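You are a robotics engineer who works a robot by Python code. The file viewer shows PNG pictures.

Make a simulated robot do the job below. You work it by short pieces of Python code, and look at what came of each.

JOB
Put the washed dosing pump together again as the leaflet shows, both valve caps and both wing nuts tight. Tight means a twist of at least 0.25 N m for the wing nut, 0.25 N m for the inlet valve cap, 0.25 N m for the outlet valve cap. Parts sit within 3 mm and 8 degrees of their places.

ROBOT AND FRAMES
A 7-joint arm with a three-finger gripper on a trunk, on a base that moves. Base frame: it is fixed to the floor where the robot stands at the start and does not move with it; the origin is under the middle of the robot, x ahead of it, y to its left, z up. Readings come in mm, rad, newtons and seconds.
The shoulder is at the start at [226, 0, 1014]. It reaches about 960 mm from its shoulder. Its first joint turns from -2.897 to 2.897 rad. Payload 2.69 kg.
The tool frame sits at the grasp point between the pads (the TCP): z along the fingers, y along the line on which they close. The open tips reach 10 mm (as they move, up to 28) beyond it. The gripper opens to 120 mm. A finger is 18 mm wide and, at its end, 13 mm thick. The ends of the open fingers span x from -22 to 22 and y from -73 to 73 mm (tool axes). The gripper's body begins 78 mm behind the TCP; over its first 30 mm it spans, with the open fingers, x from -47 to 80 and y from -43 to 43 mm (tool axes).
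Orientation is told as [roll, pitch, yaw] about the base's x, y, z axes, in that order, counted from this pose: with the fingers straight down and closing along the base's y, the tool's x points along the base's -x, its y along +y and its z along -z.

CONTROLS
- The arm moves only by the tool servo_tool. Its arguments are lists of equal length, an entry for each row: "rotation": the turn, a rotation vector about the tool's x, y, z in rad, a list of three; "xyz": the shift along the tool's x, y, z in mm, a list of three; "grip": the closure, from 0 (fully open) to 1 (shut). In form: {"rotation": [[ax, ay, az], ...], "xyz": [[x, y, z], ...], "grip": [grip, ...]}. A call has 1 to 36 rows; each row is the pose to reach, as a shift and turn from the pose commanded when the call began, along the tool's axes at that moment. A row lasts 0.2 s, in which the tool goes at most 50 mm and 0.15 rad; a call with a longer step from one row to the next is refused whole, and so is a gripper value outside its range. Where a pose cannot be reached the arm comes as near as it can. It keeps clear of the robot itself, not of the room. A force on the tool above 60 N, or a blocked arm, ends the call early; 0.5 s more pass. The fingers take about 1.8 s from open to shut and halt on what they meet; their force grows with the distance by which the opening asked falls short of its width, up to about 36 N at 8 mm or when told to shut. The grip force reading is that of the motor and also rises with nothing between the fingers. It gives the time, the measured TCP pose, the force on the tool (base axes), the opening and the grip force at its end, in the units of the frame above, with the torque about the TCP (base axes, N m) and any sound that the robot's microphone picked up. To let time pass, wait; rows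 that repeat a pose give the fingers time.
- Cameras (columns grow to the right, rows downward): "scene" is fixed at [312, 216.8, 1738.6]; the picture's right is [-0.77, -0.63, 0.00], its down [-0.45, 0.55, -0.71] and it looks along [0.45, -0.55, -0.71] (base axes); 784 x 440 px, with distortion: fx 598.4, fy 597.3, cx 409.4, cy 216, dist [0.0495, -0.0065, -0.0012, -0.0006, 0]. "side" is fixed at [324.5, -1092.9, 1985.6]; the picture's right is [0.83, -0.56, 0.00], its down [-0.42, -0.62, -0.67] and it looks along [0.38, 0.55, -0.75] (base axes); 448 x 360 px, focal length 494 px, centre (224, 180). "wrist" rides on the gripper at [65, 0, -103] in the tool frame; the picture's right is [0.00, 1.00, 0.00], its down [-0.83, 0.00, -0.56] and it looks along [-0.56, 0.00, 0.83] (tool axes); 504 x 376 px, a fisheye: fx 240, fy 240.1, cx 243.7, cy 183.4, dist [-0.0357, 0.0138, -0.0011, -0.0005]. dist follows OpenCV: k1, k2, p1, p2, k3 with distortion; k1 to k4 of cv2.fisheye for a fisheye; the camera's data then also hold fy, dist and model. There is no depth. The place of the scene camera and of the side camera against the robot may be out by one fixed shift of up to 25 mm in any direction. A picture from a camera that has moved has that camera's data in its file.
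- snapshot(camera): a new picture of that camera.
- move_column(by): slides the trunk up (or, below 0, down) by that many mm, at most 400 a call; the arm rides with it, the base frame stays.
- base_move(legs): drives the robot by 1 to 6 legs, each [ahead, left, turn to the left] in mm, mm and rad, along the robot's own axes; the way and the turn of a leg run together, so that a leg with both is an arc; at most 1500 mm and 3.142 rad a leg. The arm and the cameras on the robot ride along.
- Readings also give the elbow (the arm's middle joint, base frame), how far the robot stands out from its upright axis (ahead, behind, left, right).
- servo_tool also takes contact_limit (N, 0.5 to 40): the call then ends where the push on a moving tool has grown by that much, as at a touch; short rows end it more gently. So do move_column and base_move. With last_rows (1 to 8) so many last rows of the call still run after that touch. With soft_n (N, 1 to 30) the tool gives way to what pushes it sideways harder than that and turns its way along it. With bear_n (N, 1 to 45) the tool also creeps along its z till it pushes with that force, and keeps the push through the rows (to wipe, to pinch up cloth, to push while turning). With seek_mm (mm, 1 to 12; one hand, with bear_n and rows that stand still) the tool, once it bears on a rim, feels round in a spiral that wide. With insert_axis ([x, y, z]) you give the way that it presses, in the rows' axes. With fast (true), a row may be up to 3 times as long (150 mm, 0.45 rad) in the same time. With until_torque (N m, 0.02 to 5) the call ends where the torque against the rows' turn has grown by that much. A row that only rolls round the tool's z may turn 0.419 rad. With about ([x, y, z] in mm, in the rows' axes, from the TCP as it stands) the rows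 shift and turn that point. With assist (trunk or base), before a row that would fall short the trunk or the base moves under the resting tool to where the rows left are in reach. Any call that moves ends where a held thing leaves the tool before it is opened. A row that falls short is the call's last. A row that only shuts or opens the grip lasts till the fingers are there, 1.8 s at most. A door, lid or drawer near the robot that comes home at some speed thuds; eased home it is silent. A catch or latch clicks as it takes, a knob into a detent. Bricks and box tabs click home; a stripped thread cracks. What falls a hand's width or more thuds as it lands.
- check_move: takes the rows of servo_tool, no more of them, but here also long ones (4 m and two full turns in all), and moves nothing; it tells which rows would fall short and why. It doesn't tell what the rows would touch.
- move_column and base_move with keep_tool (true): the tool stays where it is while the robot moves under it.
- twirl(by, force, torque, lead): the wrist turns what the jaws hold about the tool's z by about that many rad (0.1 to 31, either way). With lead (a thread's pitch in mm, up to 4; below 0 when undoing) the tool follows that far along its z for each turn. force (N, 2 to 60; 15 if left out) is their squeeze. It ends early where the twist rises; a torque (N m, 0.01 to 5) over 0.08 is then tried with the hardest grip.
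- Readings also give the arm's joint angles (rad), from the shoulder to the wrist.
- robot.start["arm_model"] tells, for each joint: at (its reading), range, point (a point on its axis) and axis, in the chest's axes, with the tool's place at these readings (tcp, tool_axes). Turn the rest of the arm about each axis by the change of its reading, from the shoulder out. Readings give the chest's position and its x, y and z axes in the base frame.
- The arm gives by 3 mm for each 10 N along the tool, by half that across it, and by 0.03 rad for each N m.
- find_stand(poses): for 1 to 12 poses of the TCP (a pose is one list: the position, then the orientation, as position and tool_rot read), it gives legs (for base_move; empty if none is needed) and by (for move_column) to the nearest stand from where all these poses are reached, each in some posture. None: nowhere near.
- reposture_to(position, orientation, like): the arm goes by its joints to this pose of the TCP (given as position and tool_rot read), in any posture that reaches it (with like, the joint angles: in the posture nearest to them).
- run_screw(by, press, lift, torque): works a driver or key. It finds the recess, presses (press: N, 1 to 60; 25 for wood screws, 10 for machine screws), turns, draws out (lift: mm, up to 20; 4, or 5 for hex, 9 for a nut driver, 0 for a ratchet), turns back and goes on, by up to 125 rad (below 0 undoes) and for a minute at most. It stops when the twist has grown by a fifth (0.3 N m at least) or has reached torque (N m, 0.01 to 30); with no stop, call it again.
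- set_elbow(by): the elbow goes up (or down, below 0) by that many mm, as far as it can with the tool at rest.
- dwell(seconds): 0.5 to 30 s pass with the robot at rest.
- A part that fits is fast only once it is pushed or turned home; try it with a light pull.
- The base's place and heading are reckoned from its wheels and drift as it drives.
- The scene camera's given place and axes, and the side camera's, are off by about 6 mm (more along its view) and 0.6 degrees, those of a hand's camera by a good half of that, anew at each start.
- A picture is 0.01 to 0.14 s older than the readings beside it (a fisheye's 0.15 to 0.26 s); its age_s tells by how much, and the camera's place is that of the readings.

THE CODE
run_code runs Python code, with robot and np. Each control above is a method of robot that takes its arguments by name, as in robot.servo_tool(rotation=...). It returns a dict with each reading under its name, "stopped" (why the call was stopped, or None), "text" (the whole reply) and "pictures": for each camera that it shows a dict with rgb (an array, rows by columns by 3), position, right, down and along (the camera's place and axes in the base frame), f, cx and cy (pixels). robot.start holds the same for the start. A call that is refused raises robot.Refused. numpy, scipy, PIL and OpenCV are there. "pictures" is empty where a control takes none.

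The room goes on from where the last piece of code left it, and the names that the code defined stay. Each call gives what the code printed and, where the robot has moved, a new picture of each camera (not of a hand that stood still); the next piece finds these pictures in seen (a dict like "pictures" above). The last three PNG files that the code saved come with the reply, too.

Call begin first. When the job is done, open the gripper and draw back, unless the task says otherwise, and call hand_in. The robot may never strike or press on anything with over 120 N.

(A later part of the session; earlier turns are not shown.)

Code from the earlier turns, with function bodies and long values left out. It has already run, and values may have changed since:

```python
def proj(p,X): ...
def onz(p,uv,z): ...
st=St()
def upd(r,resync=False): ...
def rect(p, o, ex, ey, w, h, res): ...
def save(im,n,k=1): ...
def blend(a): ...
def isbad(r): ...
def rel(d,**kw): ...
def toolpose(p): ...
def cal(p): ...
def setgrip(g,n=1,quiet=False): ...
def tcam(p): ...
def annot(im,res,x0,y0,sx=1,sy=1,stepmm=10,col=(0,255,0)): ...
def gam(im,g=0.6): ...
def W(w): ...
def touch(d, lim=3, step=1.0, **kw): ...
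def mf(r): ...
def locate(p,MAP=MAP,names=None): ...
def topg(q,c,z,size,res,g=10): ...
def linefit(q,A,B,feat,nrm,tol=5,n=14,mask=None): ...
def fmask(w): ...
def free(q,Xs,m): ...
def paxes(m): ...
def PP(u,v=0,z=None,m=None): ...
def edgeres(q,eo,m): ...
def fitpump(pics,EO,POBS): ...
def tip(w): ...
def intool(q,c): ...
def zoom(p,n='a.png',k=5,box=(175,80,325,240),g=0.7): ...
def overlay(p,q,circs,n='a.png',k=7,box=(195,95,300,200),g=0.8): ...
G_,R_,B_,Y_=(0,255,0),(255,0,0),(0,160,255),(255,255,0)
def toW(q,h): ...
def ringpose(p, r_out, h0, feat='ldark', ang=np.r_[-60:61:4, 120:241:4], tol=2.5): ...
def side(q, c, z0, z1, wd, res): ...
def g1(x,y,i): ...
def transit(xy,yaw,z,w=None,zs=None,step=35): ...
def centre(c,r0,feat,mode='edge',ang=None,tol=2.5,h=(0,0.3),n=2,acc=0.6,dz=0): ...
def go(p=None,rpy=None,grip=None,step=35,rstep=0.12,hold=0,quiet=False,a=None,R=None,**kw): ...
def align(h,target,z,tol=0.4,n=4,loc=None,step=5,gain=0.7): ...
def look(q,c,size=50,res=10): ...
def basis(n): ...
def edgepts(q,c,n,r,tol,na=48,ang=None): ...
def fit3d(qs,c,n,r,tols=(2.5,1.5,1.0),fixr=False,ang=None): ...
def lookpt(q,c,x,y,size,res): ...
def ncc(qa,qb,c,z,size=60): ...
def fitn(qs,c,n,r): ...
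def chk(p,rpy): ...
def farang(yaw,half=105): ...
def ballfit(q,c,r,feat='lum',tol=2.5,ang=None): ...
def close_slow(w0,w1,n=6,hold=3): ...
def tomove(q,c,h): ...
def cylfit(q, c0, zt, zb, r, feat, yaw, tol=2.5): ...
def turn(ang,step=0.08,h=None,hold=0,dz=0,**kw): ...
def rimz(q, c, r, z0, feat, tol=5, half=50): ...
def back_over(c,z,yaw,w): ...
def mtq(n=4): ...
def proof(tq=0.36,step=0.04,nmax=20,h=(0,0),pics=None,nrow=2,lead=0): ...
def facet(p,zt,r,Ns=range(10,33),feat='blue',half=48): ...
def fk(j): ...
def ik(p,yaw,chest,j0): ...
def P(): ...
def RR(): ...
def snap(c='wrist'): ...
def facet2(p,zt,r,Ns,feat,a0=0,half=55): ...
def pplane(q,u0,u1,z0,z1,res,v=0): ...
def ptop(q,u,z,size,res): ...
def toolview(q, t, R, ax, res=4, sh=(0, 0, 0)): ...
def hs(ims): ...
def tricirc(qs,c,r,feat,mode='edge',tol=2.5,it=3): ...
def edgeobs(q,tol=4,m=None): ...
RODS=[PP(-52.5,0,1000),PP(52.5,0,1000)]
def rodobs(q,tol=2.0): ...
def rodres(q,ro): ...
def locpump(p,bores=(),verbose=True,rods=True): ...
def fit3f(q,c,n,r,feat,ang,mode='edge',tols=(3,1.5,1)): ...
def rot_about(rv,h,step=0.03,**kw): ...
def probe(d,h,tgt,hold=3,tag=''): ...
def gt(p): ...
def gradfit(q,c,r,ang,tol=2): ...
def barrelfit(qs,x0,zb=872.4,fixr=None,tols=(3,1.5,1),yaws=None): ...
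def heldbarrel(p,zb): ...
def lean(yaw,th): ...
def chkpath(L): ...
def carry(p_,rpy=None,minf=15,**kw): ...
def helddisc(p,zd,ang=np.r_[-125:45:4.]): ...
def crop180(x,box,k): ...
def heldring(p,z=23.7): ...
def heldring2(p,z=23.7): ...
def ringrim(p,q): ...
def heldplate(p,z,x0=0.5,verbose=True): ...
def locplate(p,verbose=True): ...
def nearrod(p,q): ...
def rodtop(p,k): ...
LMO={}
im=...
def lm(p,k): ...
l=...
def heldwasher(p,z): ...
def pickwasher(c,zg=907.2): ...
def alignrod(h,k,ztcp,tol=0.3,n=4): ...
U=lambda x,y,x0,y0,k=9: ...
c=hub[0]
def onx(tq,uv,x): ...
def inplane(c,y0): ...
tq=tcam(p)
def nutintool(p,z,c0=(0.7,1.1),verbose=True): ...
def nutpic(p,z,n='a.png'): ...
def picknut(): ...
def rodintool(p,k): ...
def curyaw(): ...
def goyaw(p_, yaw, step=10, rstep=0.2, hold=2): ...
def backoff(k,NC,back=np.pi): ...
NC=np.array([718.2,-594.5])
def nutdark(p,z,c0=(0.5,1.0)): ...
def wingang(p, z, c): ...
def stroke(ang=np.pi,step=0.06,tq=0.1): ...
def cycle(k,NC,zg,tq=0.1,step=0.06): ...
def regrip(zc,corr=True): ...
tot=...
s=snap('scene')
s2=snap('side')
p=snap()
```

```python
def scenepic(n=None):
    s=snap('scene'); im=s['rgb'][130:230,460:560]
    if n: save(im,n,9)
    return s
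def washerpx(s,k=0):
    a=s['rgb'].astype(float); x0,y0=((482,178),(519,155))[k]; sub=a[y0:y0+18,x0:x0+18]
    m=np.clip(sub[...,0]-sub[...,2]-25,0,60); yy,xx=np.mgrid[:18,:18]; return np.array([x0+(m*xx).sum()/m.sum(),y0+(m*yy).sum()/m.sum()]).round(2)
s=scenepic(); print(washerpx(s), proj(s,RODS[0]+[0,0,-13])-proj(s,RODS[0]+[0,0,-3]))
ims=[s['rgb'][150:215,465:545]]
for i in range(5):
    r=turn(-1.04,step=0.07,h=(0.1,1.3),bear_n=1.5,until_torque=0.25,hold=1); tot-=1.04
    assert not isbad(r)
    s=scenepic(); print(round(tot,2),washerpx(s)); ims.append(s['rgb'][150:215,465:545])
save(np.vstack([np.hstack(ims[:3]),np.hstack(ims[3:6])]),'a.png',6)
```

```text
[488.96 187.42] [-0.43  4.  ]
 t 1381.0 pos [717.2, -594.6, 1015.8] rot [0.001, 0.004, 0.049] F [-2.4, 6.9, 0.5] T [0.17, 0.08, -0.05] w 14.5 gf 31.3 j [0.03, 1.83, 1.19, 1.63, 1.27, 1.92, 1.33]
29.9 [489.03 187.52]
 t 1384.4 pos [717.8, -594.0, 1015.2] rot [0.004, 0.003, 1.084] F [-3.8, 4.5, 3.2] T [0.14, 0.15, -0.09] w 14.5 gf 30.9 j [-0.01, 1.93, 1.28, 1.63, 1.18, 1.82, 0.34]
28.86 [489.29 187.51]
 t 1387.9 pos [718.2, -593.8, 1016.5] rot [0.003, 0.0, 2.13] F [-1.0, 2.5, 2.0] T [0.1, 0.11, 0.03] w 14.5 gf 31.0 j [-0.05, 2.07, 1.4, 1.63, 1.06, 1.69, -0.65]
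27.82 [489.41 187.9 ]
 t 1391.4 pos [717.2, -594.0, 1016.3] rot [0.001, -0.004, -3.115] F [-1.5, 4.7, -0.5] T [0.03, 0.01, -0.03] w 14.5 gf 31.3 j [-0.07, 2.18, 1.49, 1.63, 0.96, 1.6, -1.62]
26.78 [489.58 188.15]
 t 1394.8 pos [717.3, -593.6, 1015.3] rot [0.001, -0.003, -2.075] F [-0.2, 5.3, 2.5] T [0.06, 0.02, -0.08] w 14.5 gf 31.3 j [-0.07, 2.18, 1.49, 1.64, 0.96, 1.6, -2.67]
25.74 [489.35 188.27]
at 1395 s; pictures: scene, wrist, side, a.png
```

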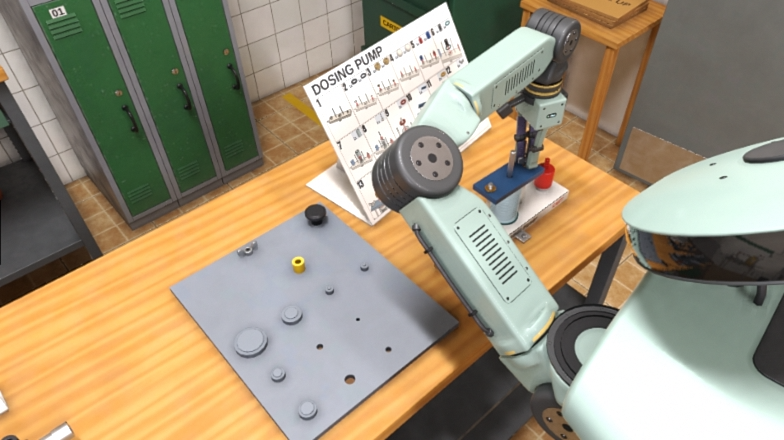

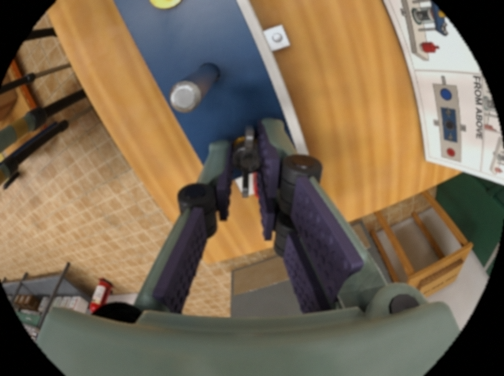

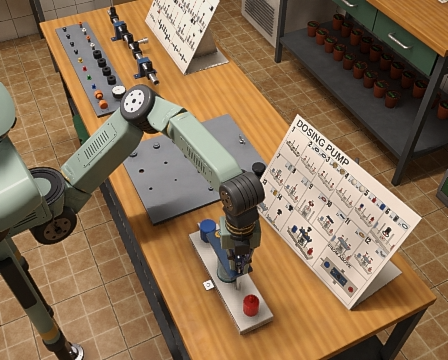

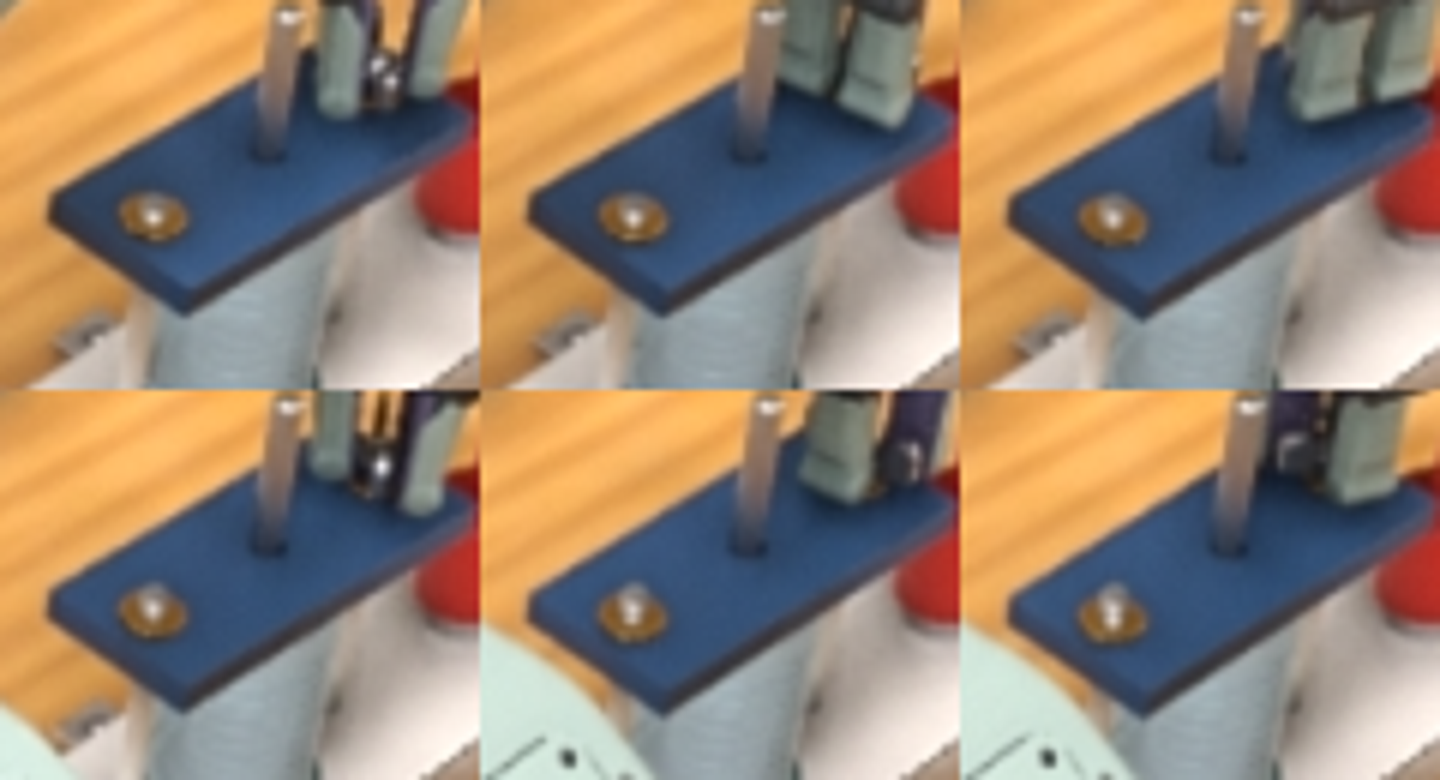

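```python
def plateedge(s):
    # row of the plate's lower front edge (blue to light) at a few columns of the scene picture
    a=s['rgb'].astype(float); o=[]
    for x in (478,481,484):
        col=a[188:206,x,0]; f=np.interp(np.arange(0,17.01,0.05),np.arange(18),col); i0=int(np.argmin(f)); hi=f[i0:].max(); th=(f[i0]+hi)/2
        o.append(188+0.05*(i0+np.argmax(f[i0:]>th)))
    for x in (478,484,490):
        col=a[168:190,x,0]; f=np.interp(np.arange(0,21.01,0.05),np.arange(22),col); th=(f[:20].mean()+f.min())/2
        o.append(168+0.05*np.argmax(f<th))
    return np.round(o,2)
s=scenepic(); print(plateedge(s))
zc=backoff(1,NC,back=-np.pi)
s=scenepic(); print(plateedge(s))
p=snap(); q=cal(p); zz=q['t'][2]-999.5; a=nutdark(p,zz); w=wingang(p,zz,a[0]); print(a,w); nutpic(p,zz,'b.png'); scenepic('a.png')
```

```text
[192.6  194.6  196.7  180.6  176.9  173.05]
 t 1403.3 pos [718.9, -596.2, 1039.1] rot [0.002, 0.001, 1.068] F [0.4, 0.3, -0.6] T [-0.03, 0.0, 0.01] w 25.0 gf 0.1 j [0.03, 1.9, 1.2, 1.58, 1.21, 1.92, 0.34] mean force: [0.3, 0.31, 0.61]
[192.7  194.75 196.9  180.75 177.05 173.2 ]
(array([-0.7 ,  1.35, 39.41]), np.float64(3.636782855673985), 0.10595344421446118) (np.float64(0.05000000000000049), np.float64(146.0310368783239))
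at 1403 s; pictures: scene, wrist, side, b.png, a.png
```

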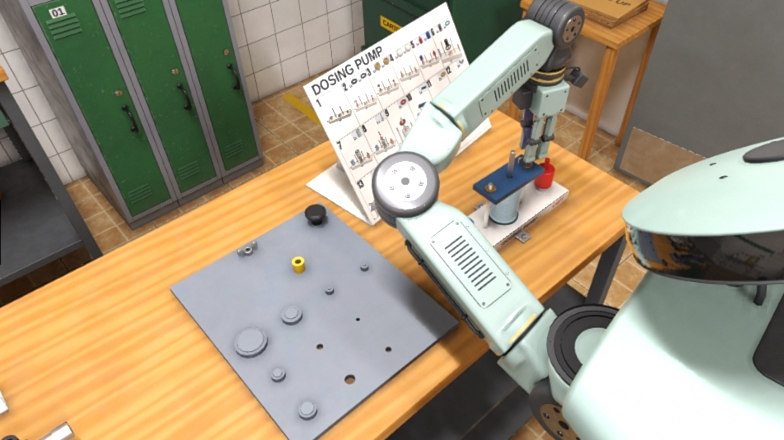

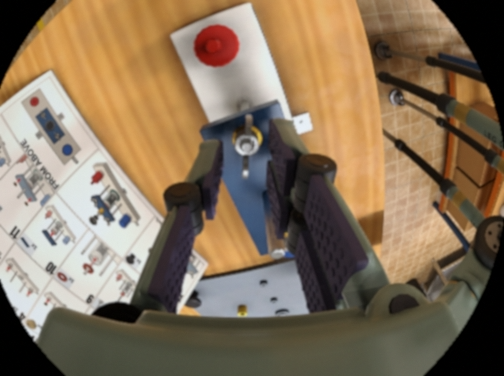

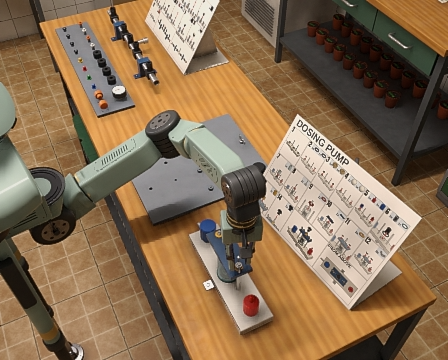

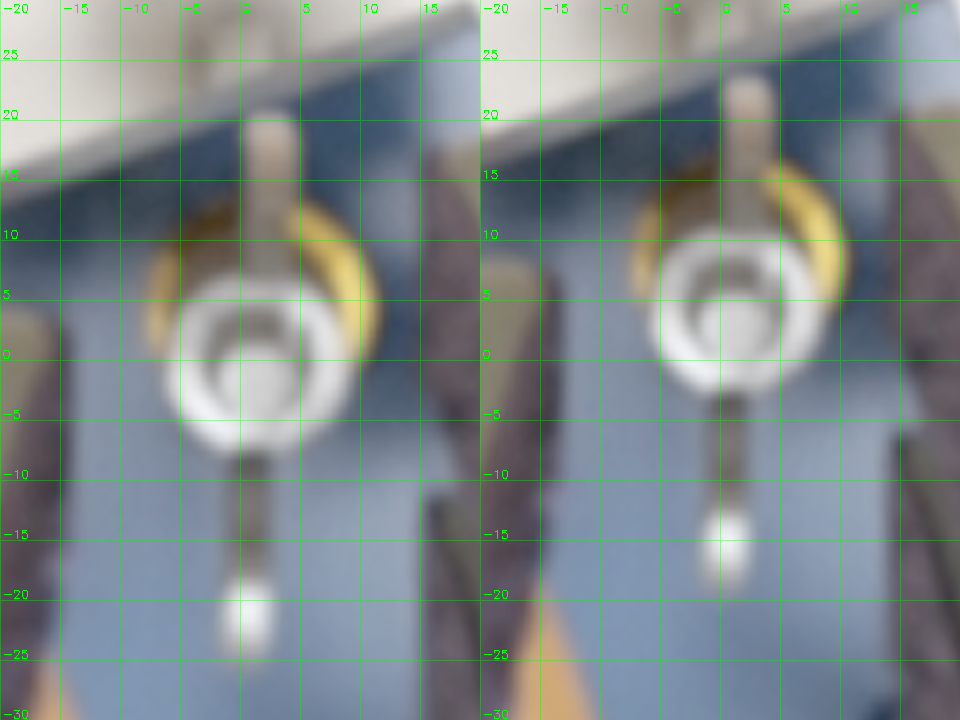

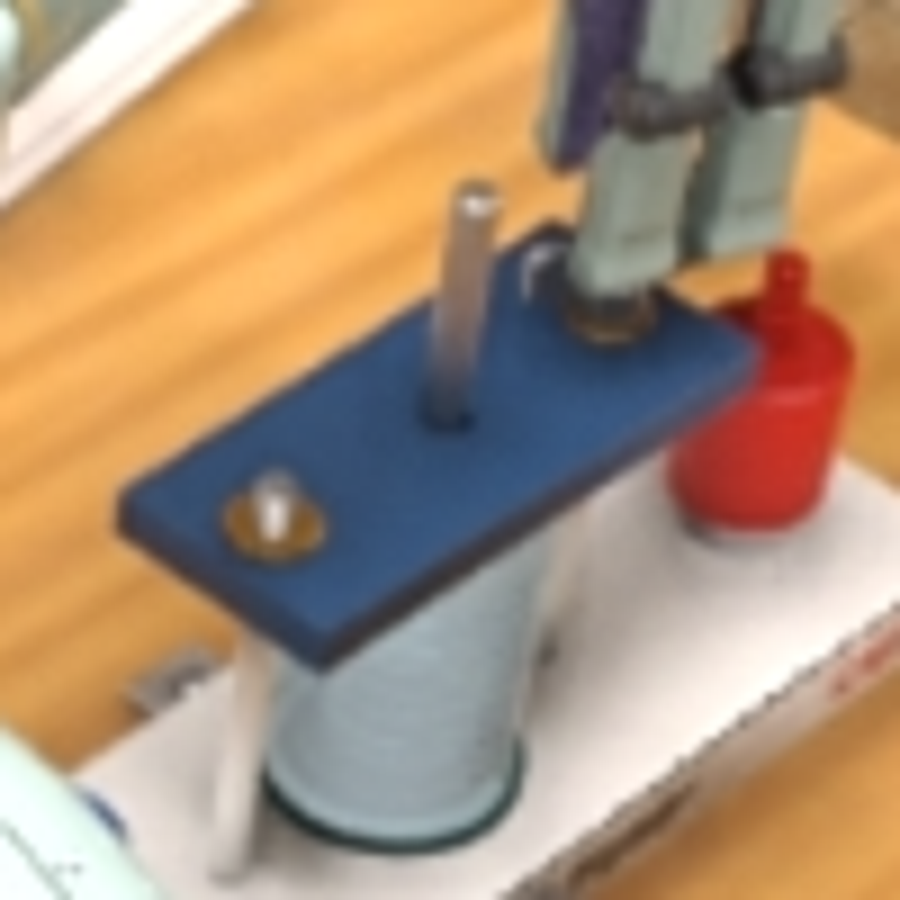

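```python
r=go(st.cp,[0,0,curyaw()-0.05],a=0,hold=1,quiet=True)
regrip(1017.0)
for i in range(3):
    r=turn(-1.08,step=0.07,h=(0.1,1.3),bear_n=1.5,until_torque=0.25,hold=1); tot-=1.08
    assert not isbad(r)
    s=scenepic(); print(round(tot,2),plateedge(s))
scenepic('a.png')
```

```text
nut [-0.37  1.5  39.38] 3.47 0.2
 t 1407.9 pos [718.8, -595.1, 1017.4] rot [0.002, 0.003, 1.024] F [-0.8, -0.5, -0.8] T [0.01, 0.01, 0.02] w 14.2 gf 30.7 j [-0.0, 1.91, 1.26, 1.63, 1.2, 1.84, 0.39] mean force: [0.3, -0.3, -0.17]
 t 1411.5 pos [718.1, -593.4, 1016.1] rot [0.001, 0.001, 2.099] F [-0.5, 0.7, 0.2] T [-0.02, -0.01, -0.07] w 14.2 gf 30.9 j [-0.04, 2.04, 1.37, 1.63, 1.08, 1.72, -0.63]
24.66 [193.   195.05 197.15 181.05 177.2  173.4 ]
 t 1415.1 pos [718.1, -593.9, 1017.1] rot [0.006, 0.001, -3.101] F [2.2, -3.0, 2.6] T [-0.05, -0.04, 0.0] w 14.2 gf 30.7 j [-0.08, 2.18, 1.49, 1.64, 0.96, 1.59, -1.64]
23.58 [193.35 195.3  197.5  181.2  177.4  173.5 ]
 t 1418.7 pos [715.2, -593.3, 1016.5] rot [0.001, 0.002, -2.022] F [2.0, 1.4, 2.9] T [0.07, 0.0, -0.03] w 14.2 gf 30.0 j [-0.07, 2.18, 1.49, 1.64, 0.96, 1.6, -2.72]
22.5 [193.7  195.85 197.95 181.4  177.65 173.6 ]
at 1419 s; pictures: scene, wrist, side, a.png
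```

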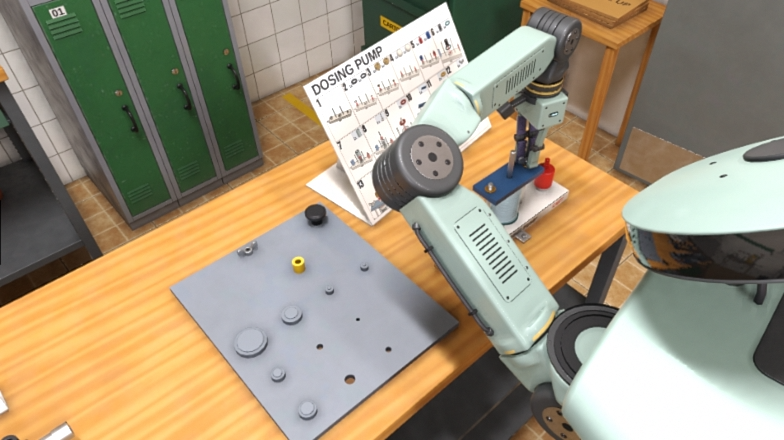

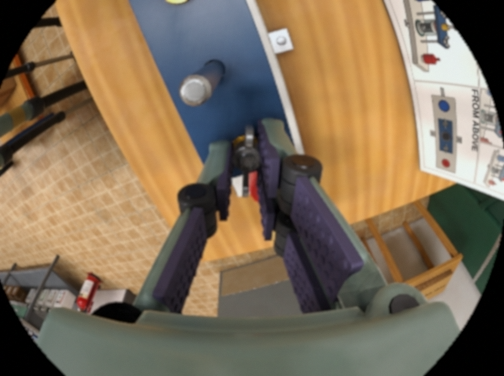

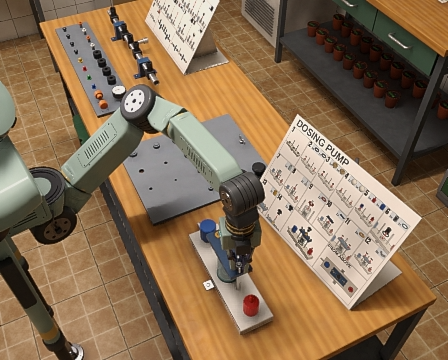

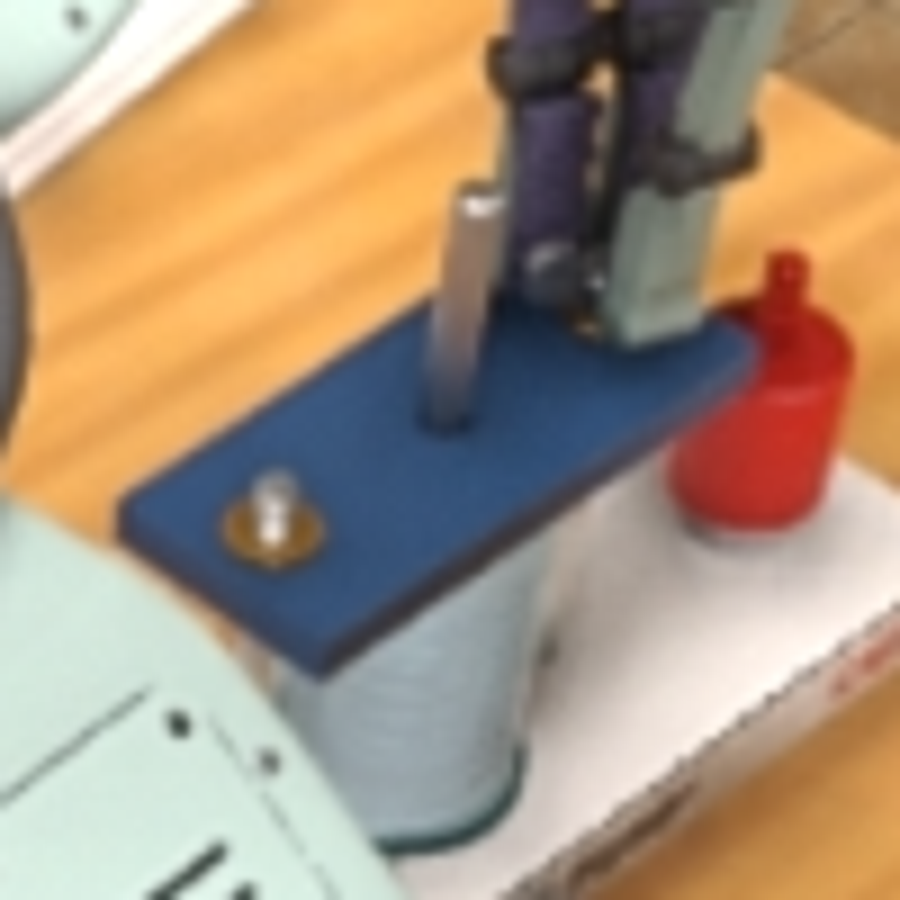

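```python
zc=backoff(1,NC,back=-np.pi)
s=scenepic(); print(plateedge(s))
p=snap(); q=cal(p); zz=q['t'][2]-999.5; a=nutdark(p,zz); w=wingang(p,zz,a[0]); print(a,w)
if abs(w[0])>0.03: r=go(st.cp,[0,0,curyaw()-w[0]],a=0,hold=1,quiet=True)
regrip(1017.0)
for i in range(4):
    r=turn(-0.5,step=0.07,h=(0.1,1.3),bear_n=1.5,until_torque=0.25,hold=1); tot-=0.5
    assert not isbad(r)
    s=scenepic(); print(round(tot,2),plateedge(s),curyaw())
scenepic('a.png')
```

```text
t 1426.9 pos [720.8, -595.6, 1039.9] rot [0.005, 0.005, 1.123] F [-0.4, 0.4, -0.7] T [-0.05, 0.02, -0.01] w 25.1 gf 0.1 j [0.02, 1.91, 1.21, 1.58, 1.2, 1.9, 0.3] mean force: [-0.1, -0.14, 0.02]
[193.7  195.55 197.9  181.35 177.6  173.55]
(array([ 1.67,  2.  , 40.6 ]), np.float64(2.7385670178390296), 0.2148342966320984) (np.float64(0.04000000000000048), np.float64(144.91334945599846))
  nut [ 1.1   3.13 40.81] 3.05 0.16
 t 1431.4 pos [718.3, -594.6, 1015.7] rot [0.004, 0.007, 1.082] F [-3.9, 3.4, -0.5] T [0.03, 0.06, -0.01] w 14.2 gf 36.1 j [0.0, 1.87, 1.24, 1.63, 1.22, 1.87, 0.32] mean force: [-3.24, 1.59, -0.04]
 t 1433.4 pos [718.4, -594.1, 1015.8] rot [0.007, 0.006, 1.579] F [-4.0, 1.8, 2.3] T [0.02, 0.0, -0.03] w 14.2 gf 36.2 j [-0.02, 1.93, 1.28, 1.64, 1.18, 1.81, -0.16]
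22.0 [193.75 195.7  197.9  181.4  177.65 173.6 ] 1.5790000000000002
 t 1435.4 pos [718.8, -592.9, 1015.0] rot [0.009, 0.001, 2.076] F [-3.1, 1.5, 1.8] T [0.06, 0.0, -0.02] w 14.2 gf 36.1 j [-0.04, 1.99, 1.33, 1.64, 1.12, 1.76, -0.63]
21.5 [193.75 195.65 198.   181.35 177.6  173.55] 2.076
 t 1437.4 pos [718.4, -592.7, 1015.1] rot [0.004, -0.005, 2.58] F [-2.6, -0.9, 1.9] T [-0.09, 0.09, -0.05] w 14.2 gf 36.0 j [-0.05, 2.06, 1.39, 1.64, 1.06, 1.69, -1.1]
21.0 [193.75 195.65 198.   181.4  177.65 173.6 ] 2.58
 t 1439.4 pos [718.9, -593.3, 1017.1] rot [0.007, -0.004, 3.08] F [-1.9, -1.9, 1.7] T [0.02, 0.01, -0.02] w 14.2 gf 35.6 j [-0.07, 2.13, 1.45, 1.64, 1.0, 1.62, -1.56]
20.5 [193.75 195.65 198.1  181.4  177.6  173.6 ] 3.08
at 1439 s; pictures: scene, wrist, side, a.png
```

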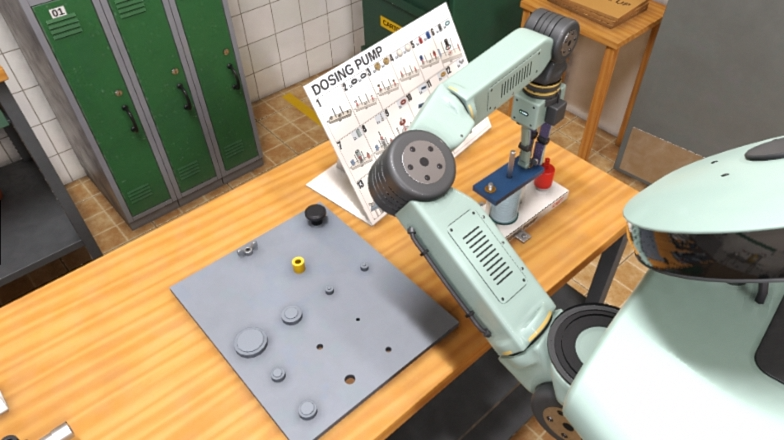

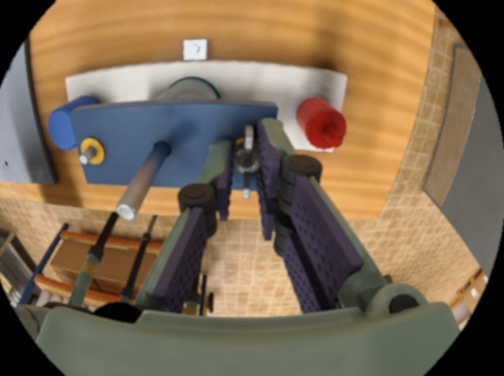

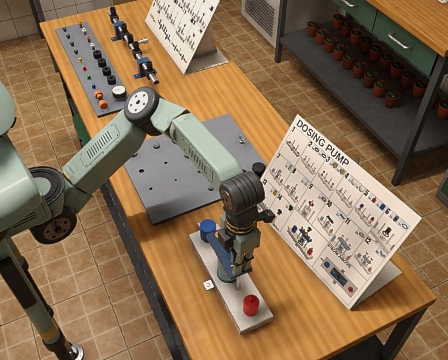

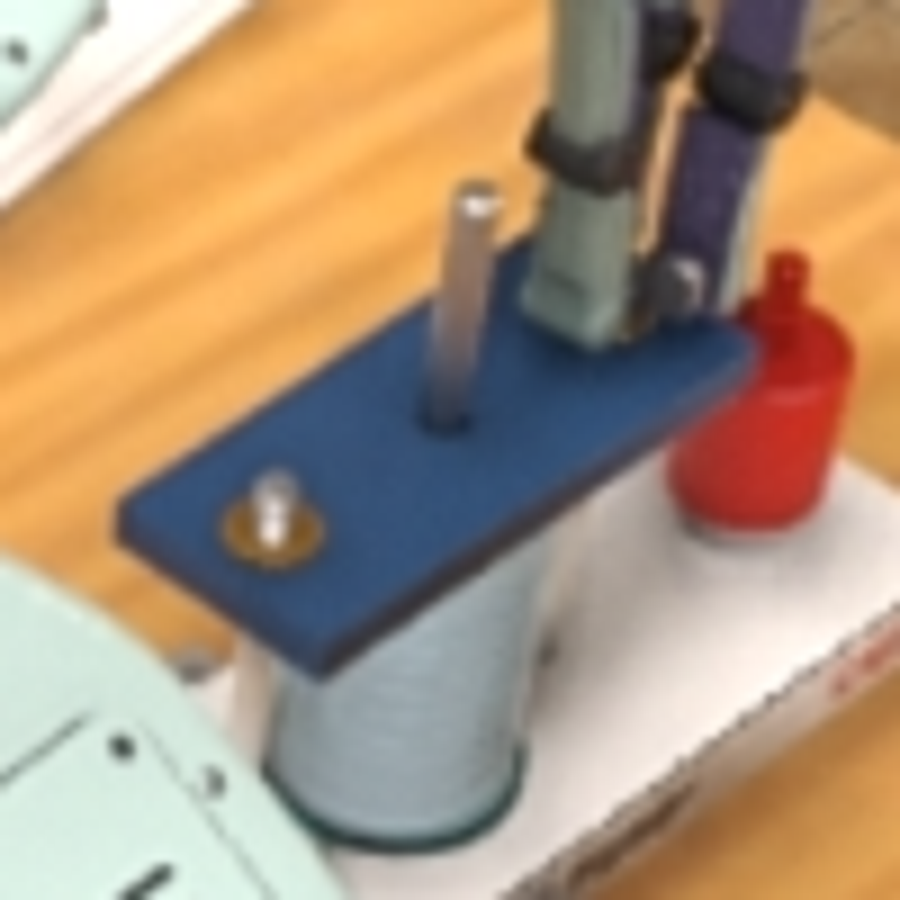

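```python
r=turn(1.85,step=0.07,h=(0.1,1.3),bear_n=1.5,until_torque=0.15,hold=1); tot+=1.85
s=scenepic(); print(round(tot,2),plateedge(s),curyaw()); yawN1=curyaw(); tot1=tot
setgrip(W(25),n=2,quiet=True); blend(1)
r=rel([0,0,28],step=6,a=0,hold=2); assert not isbad(r)
s=scenepic('c.png'); print(plateedge(s))
r=go(PP(52.5,85,1045),[0,0,1.425],step=20,quiet=True); assert not isbad(r)
r=go([830,-400,1025],step=30,quiet=True); assert not isbad(r)
r=go([940,-230,995],step=30,quiet=True); assert not isbad(r)
N2=np.array([1044.3,-163.5,883.3])
r=go([N2[0],N2[1],965],step=25,quiet=True); assert not isbad(r)
r=go([N2[0],N2[1],930],step=12,hold=3); assert not isbad(r)
p=snap(); q=cal(p); zt=q['t'][2]-883.3; nutpic(p,zt); t=nutintool(p,zt); print(wingang(p,zt,t))
```

```text
t 1445.2 pos [718.9, -593.7, 1014.4] rot [0.005, 0.006, 1.236] F [-4.2, -0.6, 1.8] T [-0.06, 0.0, 0.04] w 14.2 gf 36.1 j [-0.01, 1.91, 1.26, 1.63, 1.2, 1.83, 0.18]
22.35 [193.75 195.55 197.85 181.35 177.6  173.6 ] 1.2359999999999998
 t 1447.9 pos [719.9, -594.6, 1042.9] rot [0.005, 0.008, 1.236] F [1.0, 0.7, 0.5] T [-0.03, 0.01, -0.01] w 25.1 gf 0.1 j [0.0, 1.94, 1.24, 1.58, 1.17, 1.87, 0.2] mean force: [-0.27, -0.03, 0.12]
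[193.7  195.55 197.95 181.35 177.6  173.55]
 t 1456.3 pos [1043.0, -164.0, 928.9] rot [-0.004, -0.003, 1.42] F [-0.4, 0.4, 0.3] T [0.0, 0.01, -0.01] w 25.1 gf 0.0 j [-0.62, 1.79, 1.48, 1.04, 1.43, 1.75, 1.27] mean force: [-0.16, 0.29, -0.29]
  nut bore in tool [-0.93  0.34 46.8 ] 4.1 0.09
(np.float64(-0.019999999999999574), np.float64(9.568821743713587))
at 1456 s; pictures: scene, wrist, side, c.png, a.png
```

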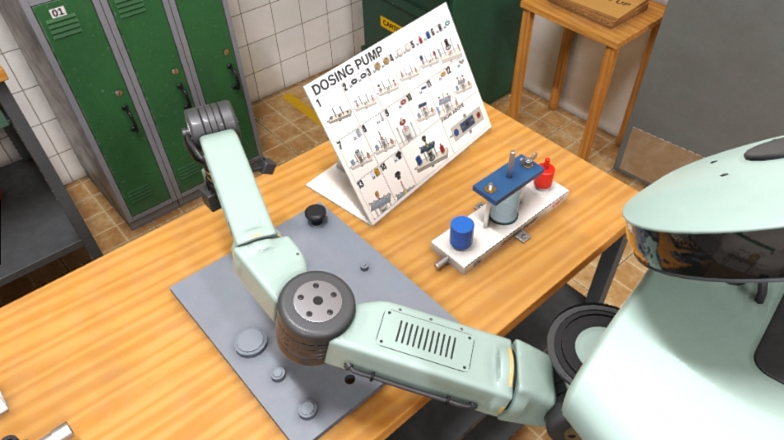

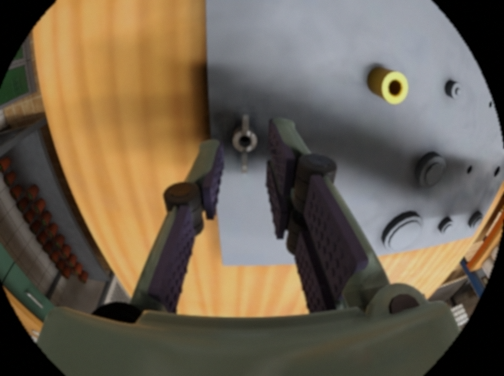

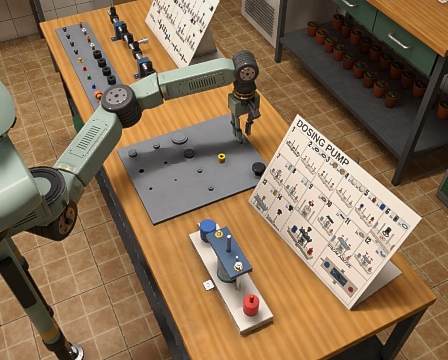

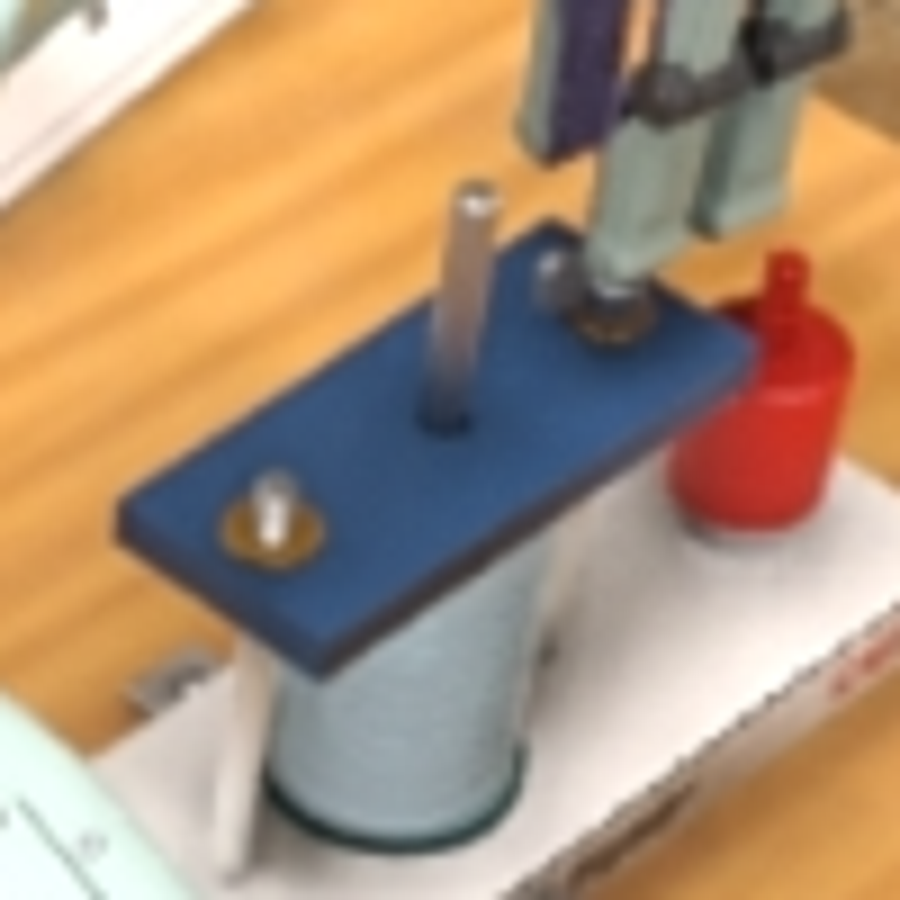

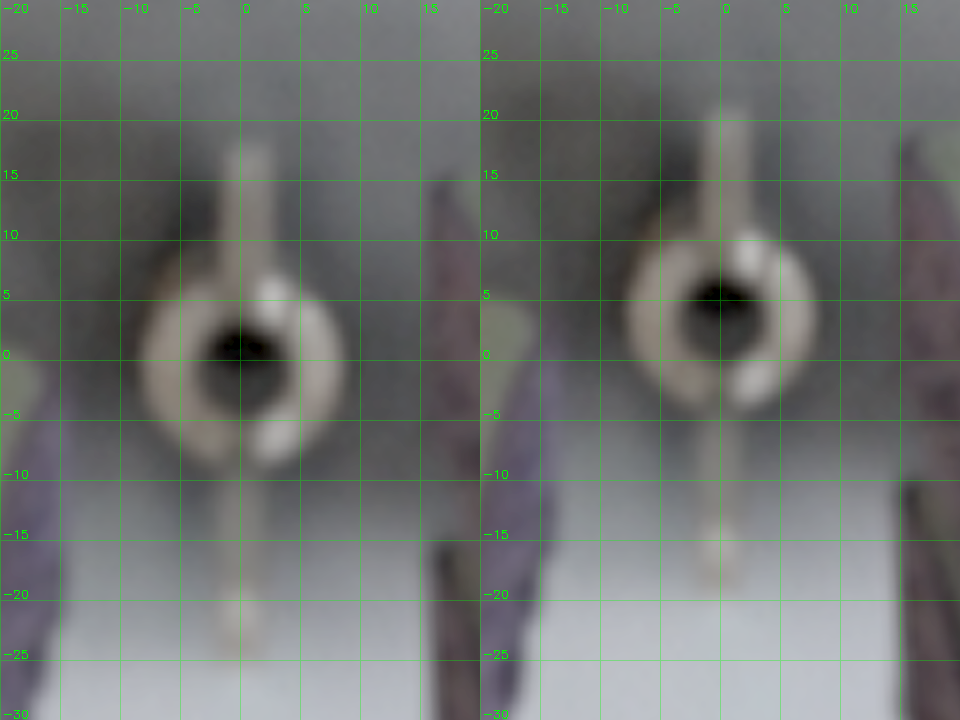

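```python
def picknut(c0):
    p=snap(); q=cal(p); t=nutintool(p,q['t'][2]-883.3,c0=c0)
    d=q['Rt']@np.array([t[0]-0.2,t[1]-1.2,0]); d[2]=0
    r=go(np.r_[(st.cp+d)[:2],912],step=6,a=0,quiet=True)
    r=touch([0,0,902.6-st.cp[2]],lim=3,step=2,hold=3); assert not isbad(r)
    for i in range(3):
        p=snap(); q=cal(p); zn=q['t'][2]-883.3; t=nutintool(p,zn); d=np.array([t[0]-0.2,t[1]-1.2,0])
        if np.linalg.norm(d)<0.9 or i==2: break
        rel(q['Rt']@d*0.7,hold=2,a=0,quiet=True)
    setgrip(W(19)); r=setgrip(W(4),n=2); assert r['gripper_force']>15
    p=snap(); h=nutintool(p,zn); nutpic(p,zn,'b.png')
    r=rel([0,0,12],step=3,hold=2)
    p=snap(); nutintool(p,zn); nutpic(p,zn); return h
hN=picknut((-0.9,0.3))
```

```text
nut bore in tool [-0.85  0.35 46.8 ] 4.07 0.1
 t 1459.0 pos [1045.4, -161.9, 904.6] rot [-0.004, -0.003, 1.42] F [-0.4, -0.3, 0.4] T [0.0, 0.03, 0.03] w 25.1 gf 0.0 j [-0.63, 1.75, 1.5, 1.07, 1.44, 1.71, 1.27] mean force: [-0.31, -0.03, -0.13]
  nut bore in tool [ 0.18  1.28 21.45] 4.31 0.1
 t 1459.6 pos [1045.3, -161.9, 904.7] rot [-0.004, -0.003, 1.42] F [-0.3, -0.2, 0.8] T [-0.02, 0.01, -0.01] w 19.3 gf 0.1 j [-0.63, 1.75, 1.5, 1.07, 1.44, 1.71, 1.27] mean force: [-0.26, 0.27, 0.12]
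 t 1460.6 pos [1045.3, -162.0, 904.6] rot [-0.004, -0.003, 1.42] F [-0.4, -0.5, -0.3] T [-0.02, 0.01, -0.01] w 14.5 gf 32.6 j [-0.63, 1.75, 1.5, 1.07, 1.44, 1.71, 1.27] mean force: [-0.08, -0.03, -0.04]
  nut bore in tool [ 0.36  1.14 21.45] 4.19 0.1
 t 1461.9 pos [1043.9, -163.4, 915.5] rot [-0.004, -0.003, 1.42] F [-0.1, -0.5, -0.2] T [0.0, 0.01, 0.01] w 14.5 gf 32.1 j [-0.63, 1.77, 1.5, 1.06, 1.44, 1.73, 1.27] mean force: [-0.32, 0.14, -0.47]
  nut bore in tool [ 2.    1.54 21.45] 4.93 0.43
at 1462 s; pictures: scene, wrist, side, b.png, a.png
```

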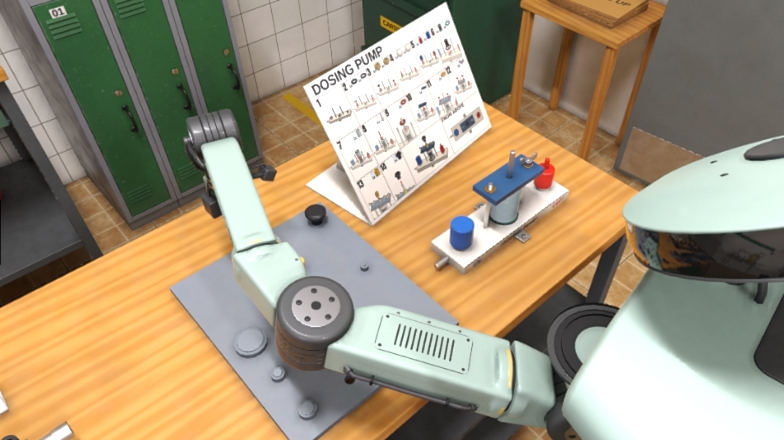

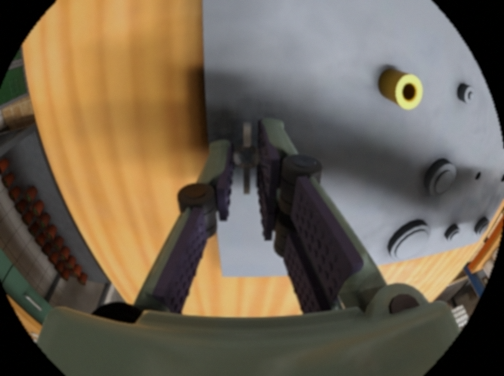

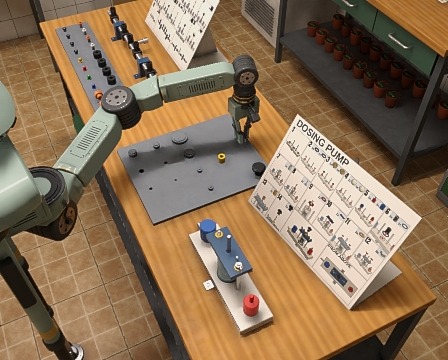

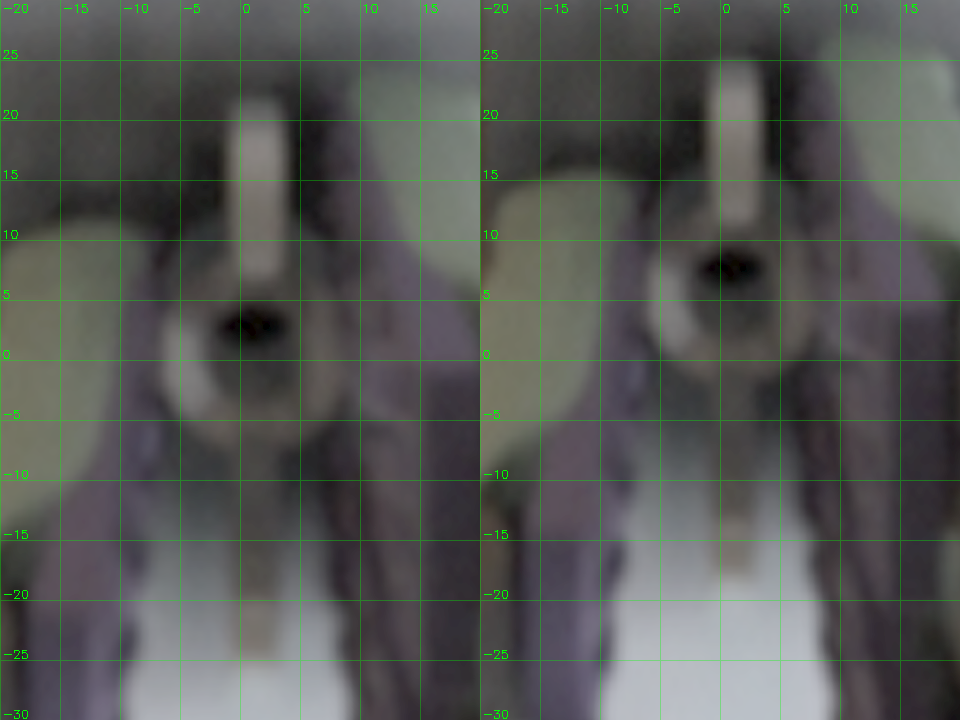

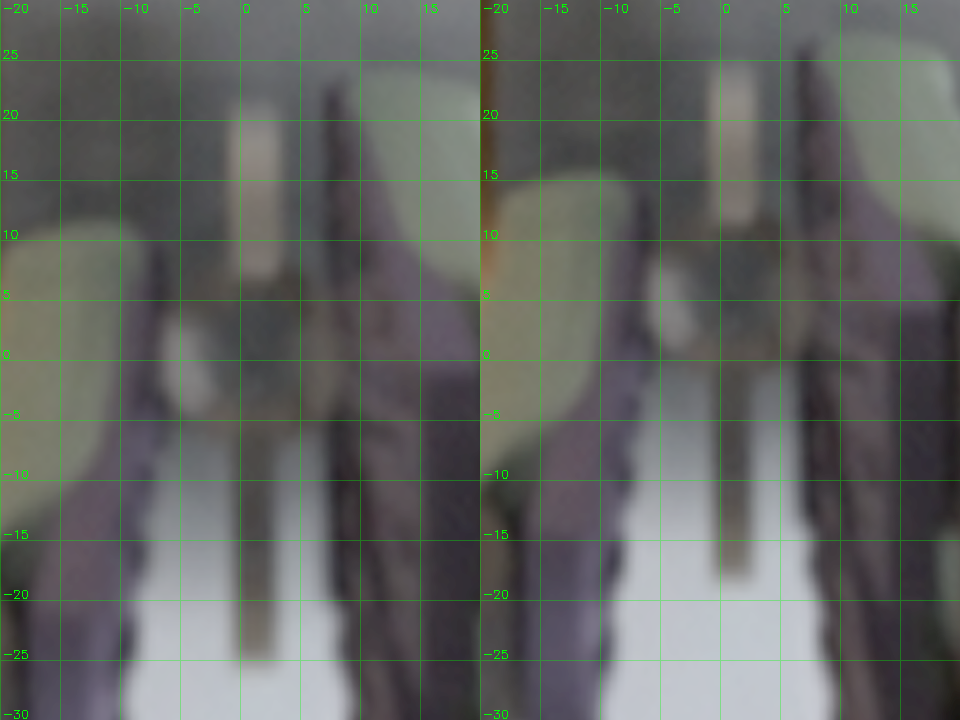

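```python
hN=np.array([0.3,1.2,21.45])
carry([1030,-170,960],step=12)
carry([880,-290,985],step=22)
carry([815,-390,1020],[0,0,1.425],step=20)
carry(PP(-85,60,1046),step=20)
carry(PP(-80,0,1046),[0,0,1.425],step=12,hold=3)
p=snap(); q=cal(p); tq=tcam(p); l=lm(p,0); c=intool(q,RODS[0]); print(l,c, l[0]+LMO[0])
im=rect(tq,c+[14,-12,0],[0,1,0],[-1,0,0],24,27,24); save(annot(gam(im,0.8),24,c[1]-12,c[0]+14,1,-1,2),'a.png')
print(rodtop(p,0), gradfit(tq,c,3.0,np.r_[0:360:10.],tol=1.2))
overlay(p,tq,[(l[0],l[1],G_)],'b.png',k=7,box=(200,0,290,130))
```

```text
t 1463.4 pos [1029.6, -170.1, 961.2] rot [-0.004, -0.003, 1.42] F [0.0, 0.5, 0.3] T [-0.01, 0.01, -0.02] w 14.5 gf 31.7 j [-0.64, 1.83, 1.46, 1.09, 1.39, 1.79, 1.24]
 t 1464.9 pos [965.9, -220.9, 972.0] rot [-0.007, -0.003, 1.422] F [0.3, -0.1, 0.3] T [0.01, 0.02, 0.01] w 3.6 gf 0.1 j [-0.74, 1.86, 1.39, 1.42, 1.32, 1.78, 0.99] stopped in row 6: the held thing left the tool; the commanded pose is now the measured one
Traceback (most recent call last):
  File "code191", line 3, in <module>
    carry([880,-290,985],step=22)
    ~~~~~^^^^^^^^^^^^^^^^^^^^^^^^
  File "code119", line 2, in carry
    r=go(p_,rpy,**kw); assert not isbad(r) and r['gripper_force']>minf, 'carry problem'; return r
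                              ^^^^^^^^^^^^^^^^^^^^^^^^^^^^^^^^^^^^^^^^
AssertionError: carry problem
at 1465 s; pictures: scene, wrist, side
```

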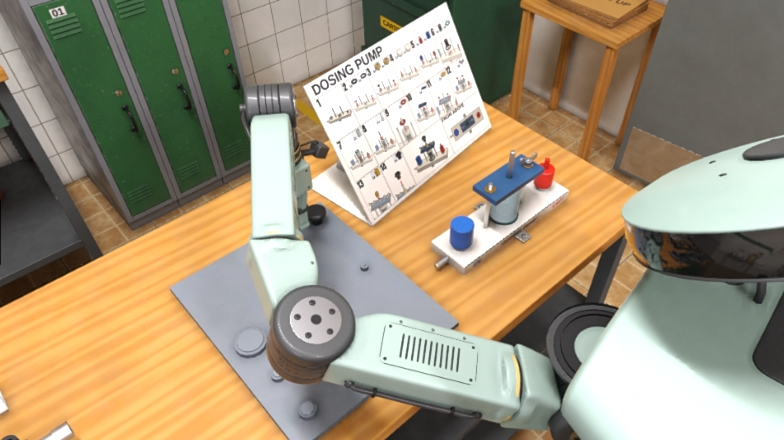

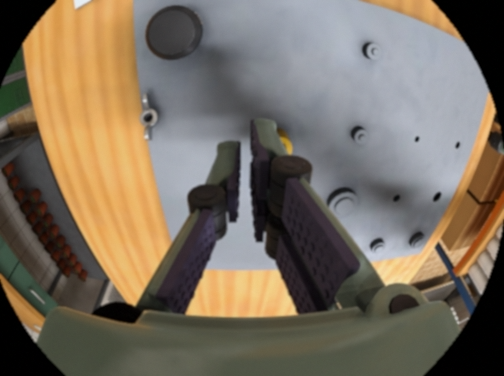

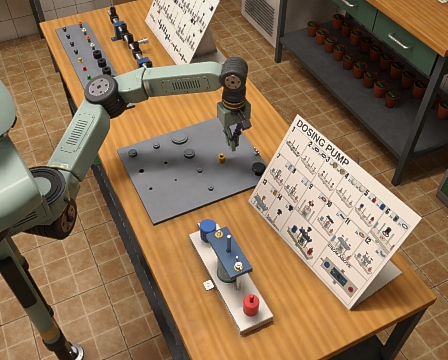

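```python
print(st.log[-1]['text'])
r=upd(robot.dwell(seconds=1.0)); blend(1)
p=snap(); q=cal(p); X=onz(q,np.array([150,117.]),883.3); print(X)
save(topg(q,X,883.3,100,8),'a.png')
s2=snap('side'); save(s2['rgb'][125:195,215:285],'b.png',10)
```

```text
time: 1464.9
position: [965.9, -220.9, 972.0]
tool_rot: [-0.007, -0.003, 1.422]
wrist_force: [0.3, -0.1, 0.3]
wrist_torque: [0.01, 0.02, 0.01]
gripper_width: 3.6
gripper_force: 0.1
joint angles: [-0.738, 1.855, 1.391, 1.417, 1.316, 1.78, 0.988]
elbow: [681.9, -10.9, 1121.9]
joints allow a turn about the tool's z of: [1.92, -4.014]
trunk travel left (down, up): [-591.0, 22.0]
robot x, y, heading: [177.1, -223.6, 0.003]
stands out: [838.0, 306.0, 306.0, 306.0]
chest position: [304.6, -219.9, 1014.7]
chest axes: [[1.0, 0.0015, 0.0001], [-0.0015, 1.0, 0.0001], [-0.0001, -0.0001, 1.0]]
stopped in row 6: the held thing left the tool; the commanded pose is now the measured one
[1046.44 -238.81  883.3 ]
at 1466 s; pictures: scene, wrist, side, a.png, b.png
```

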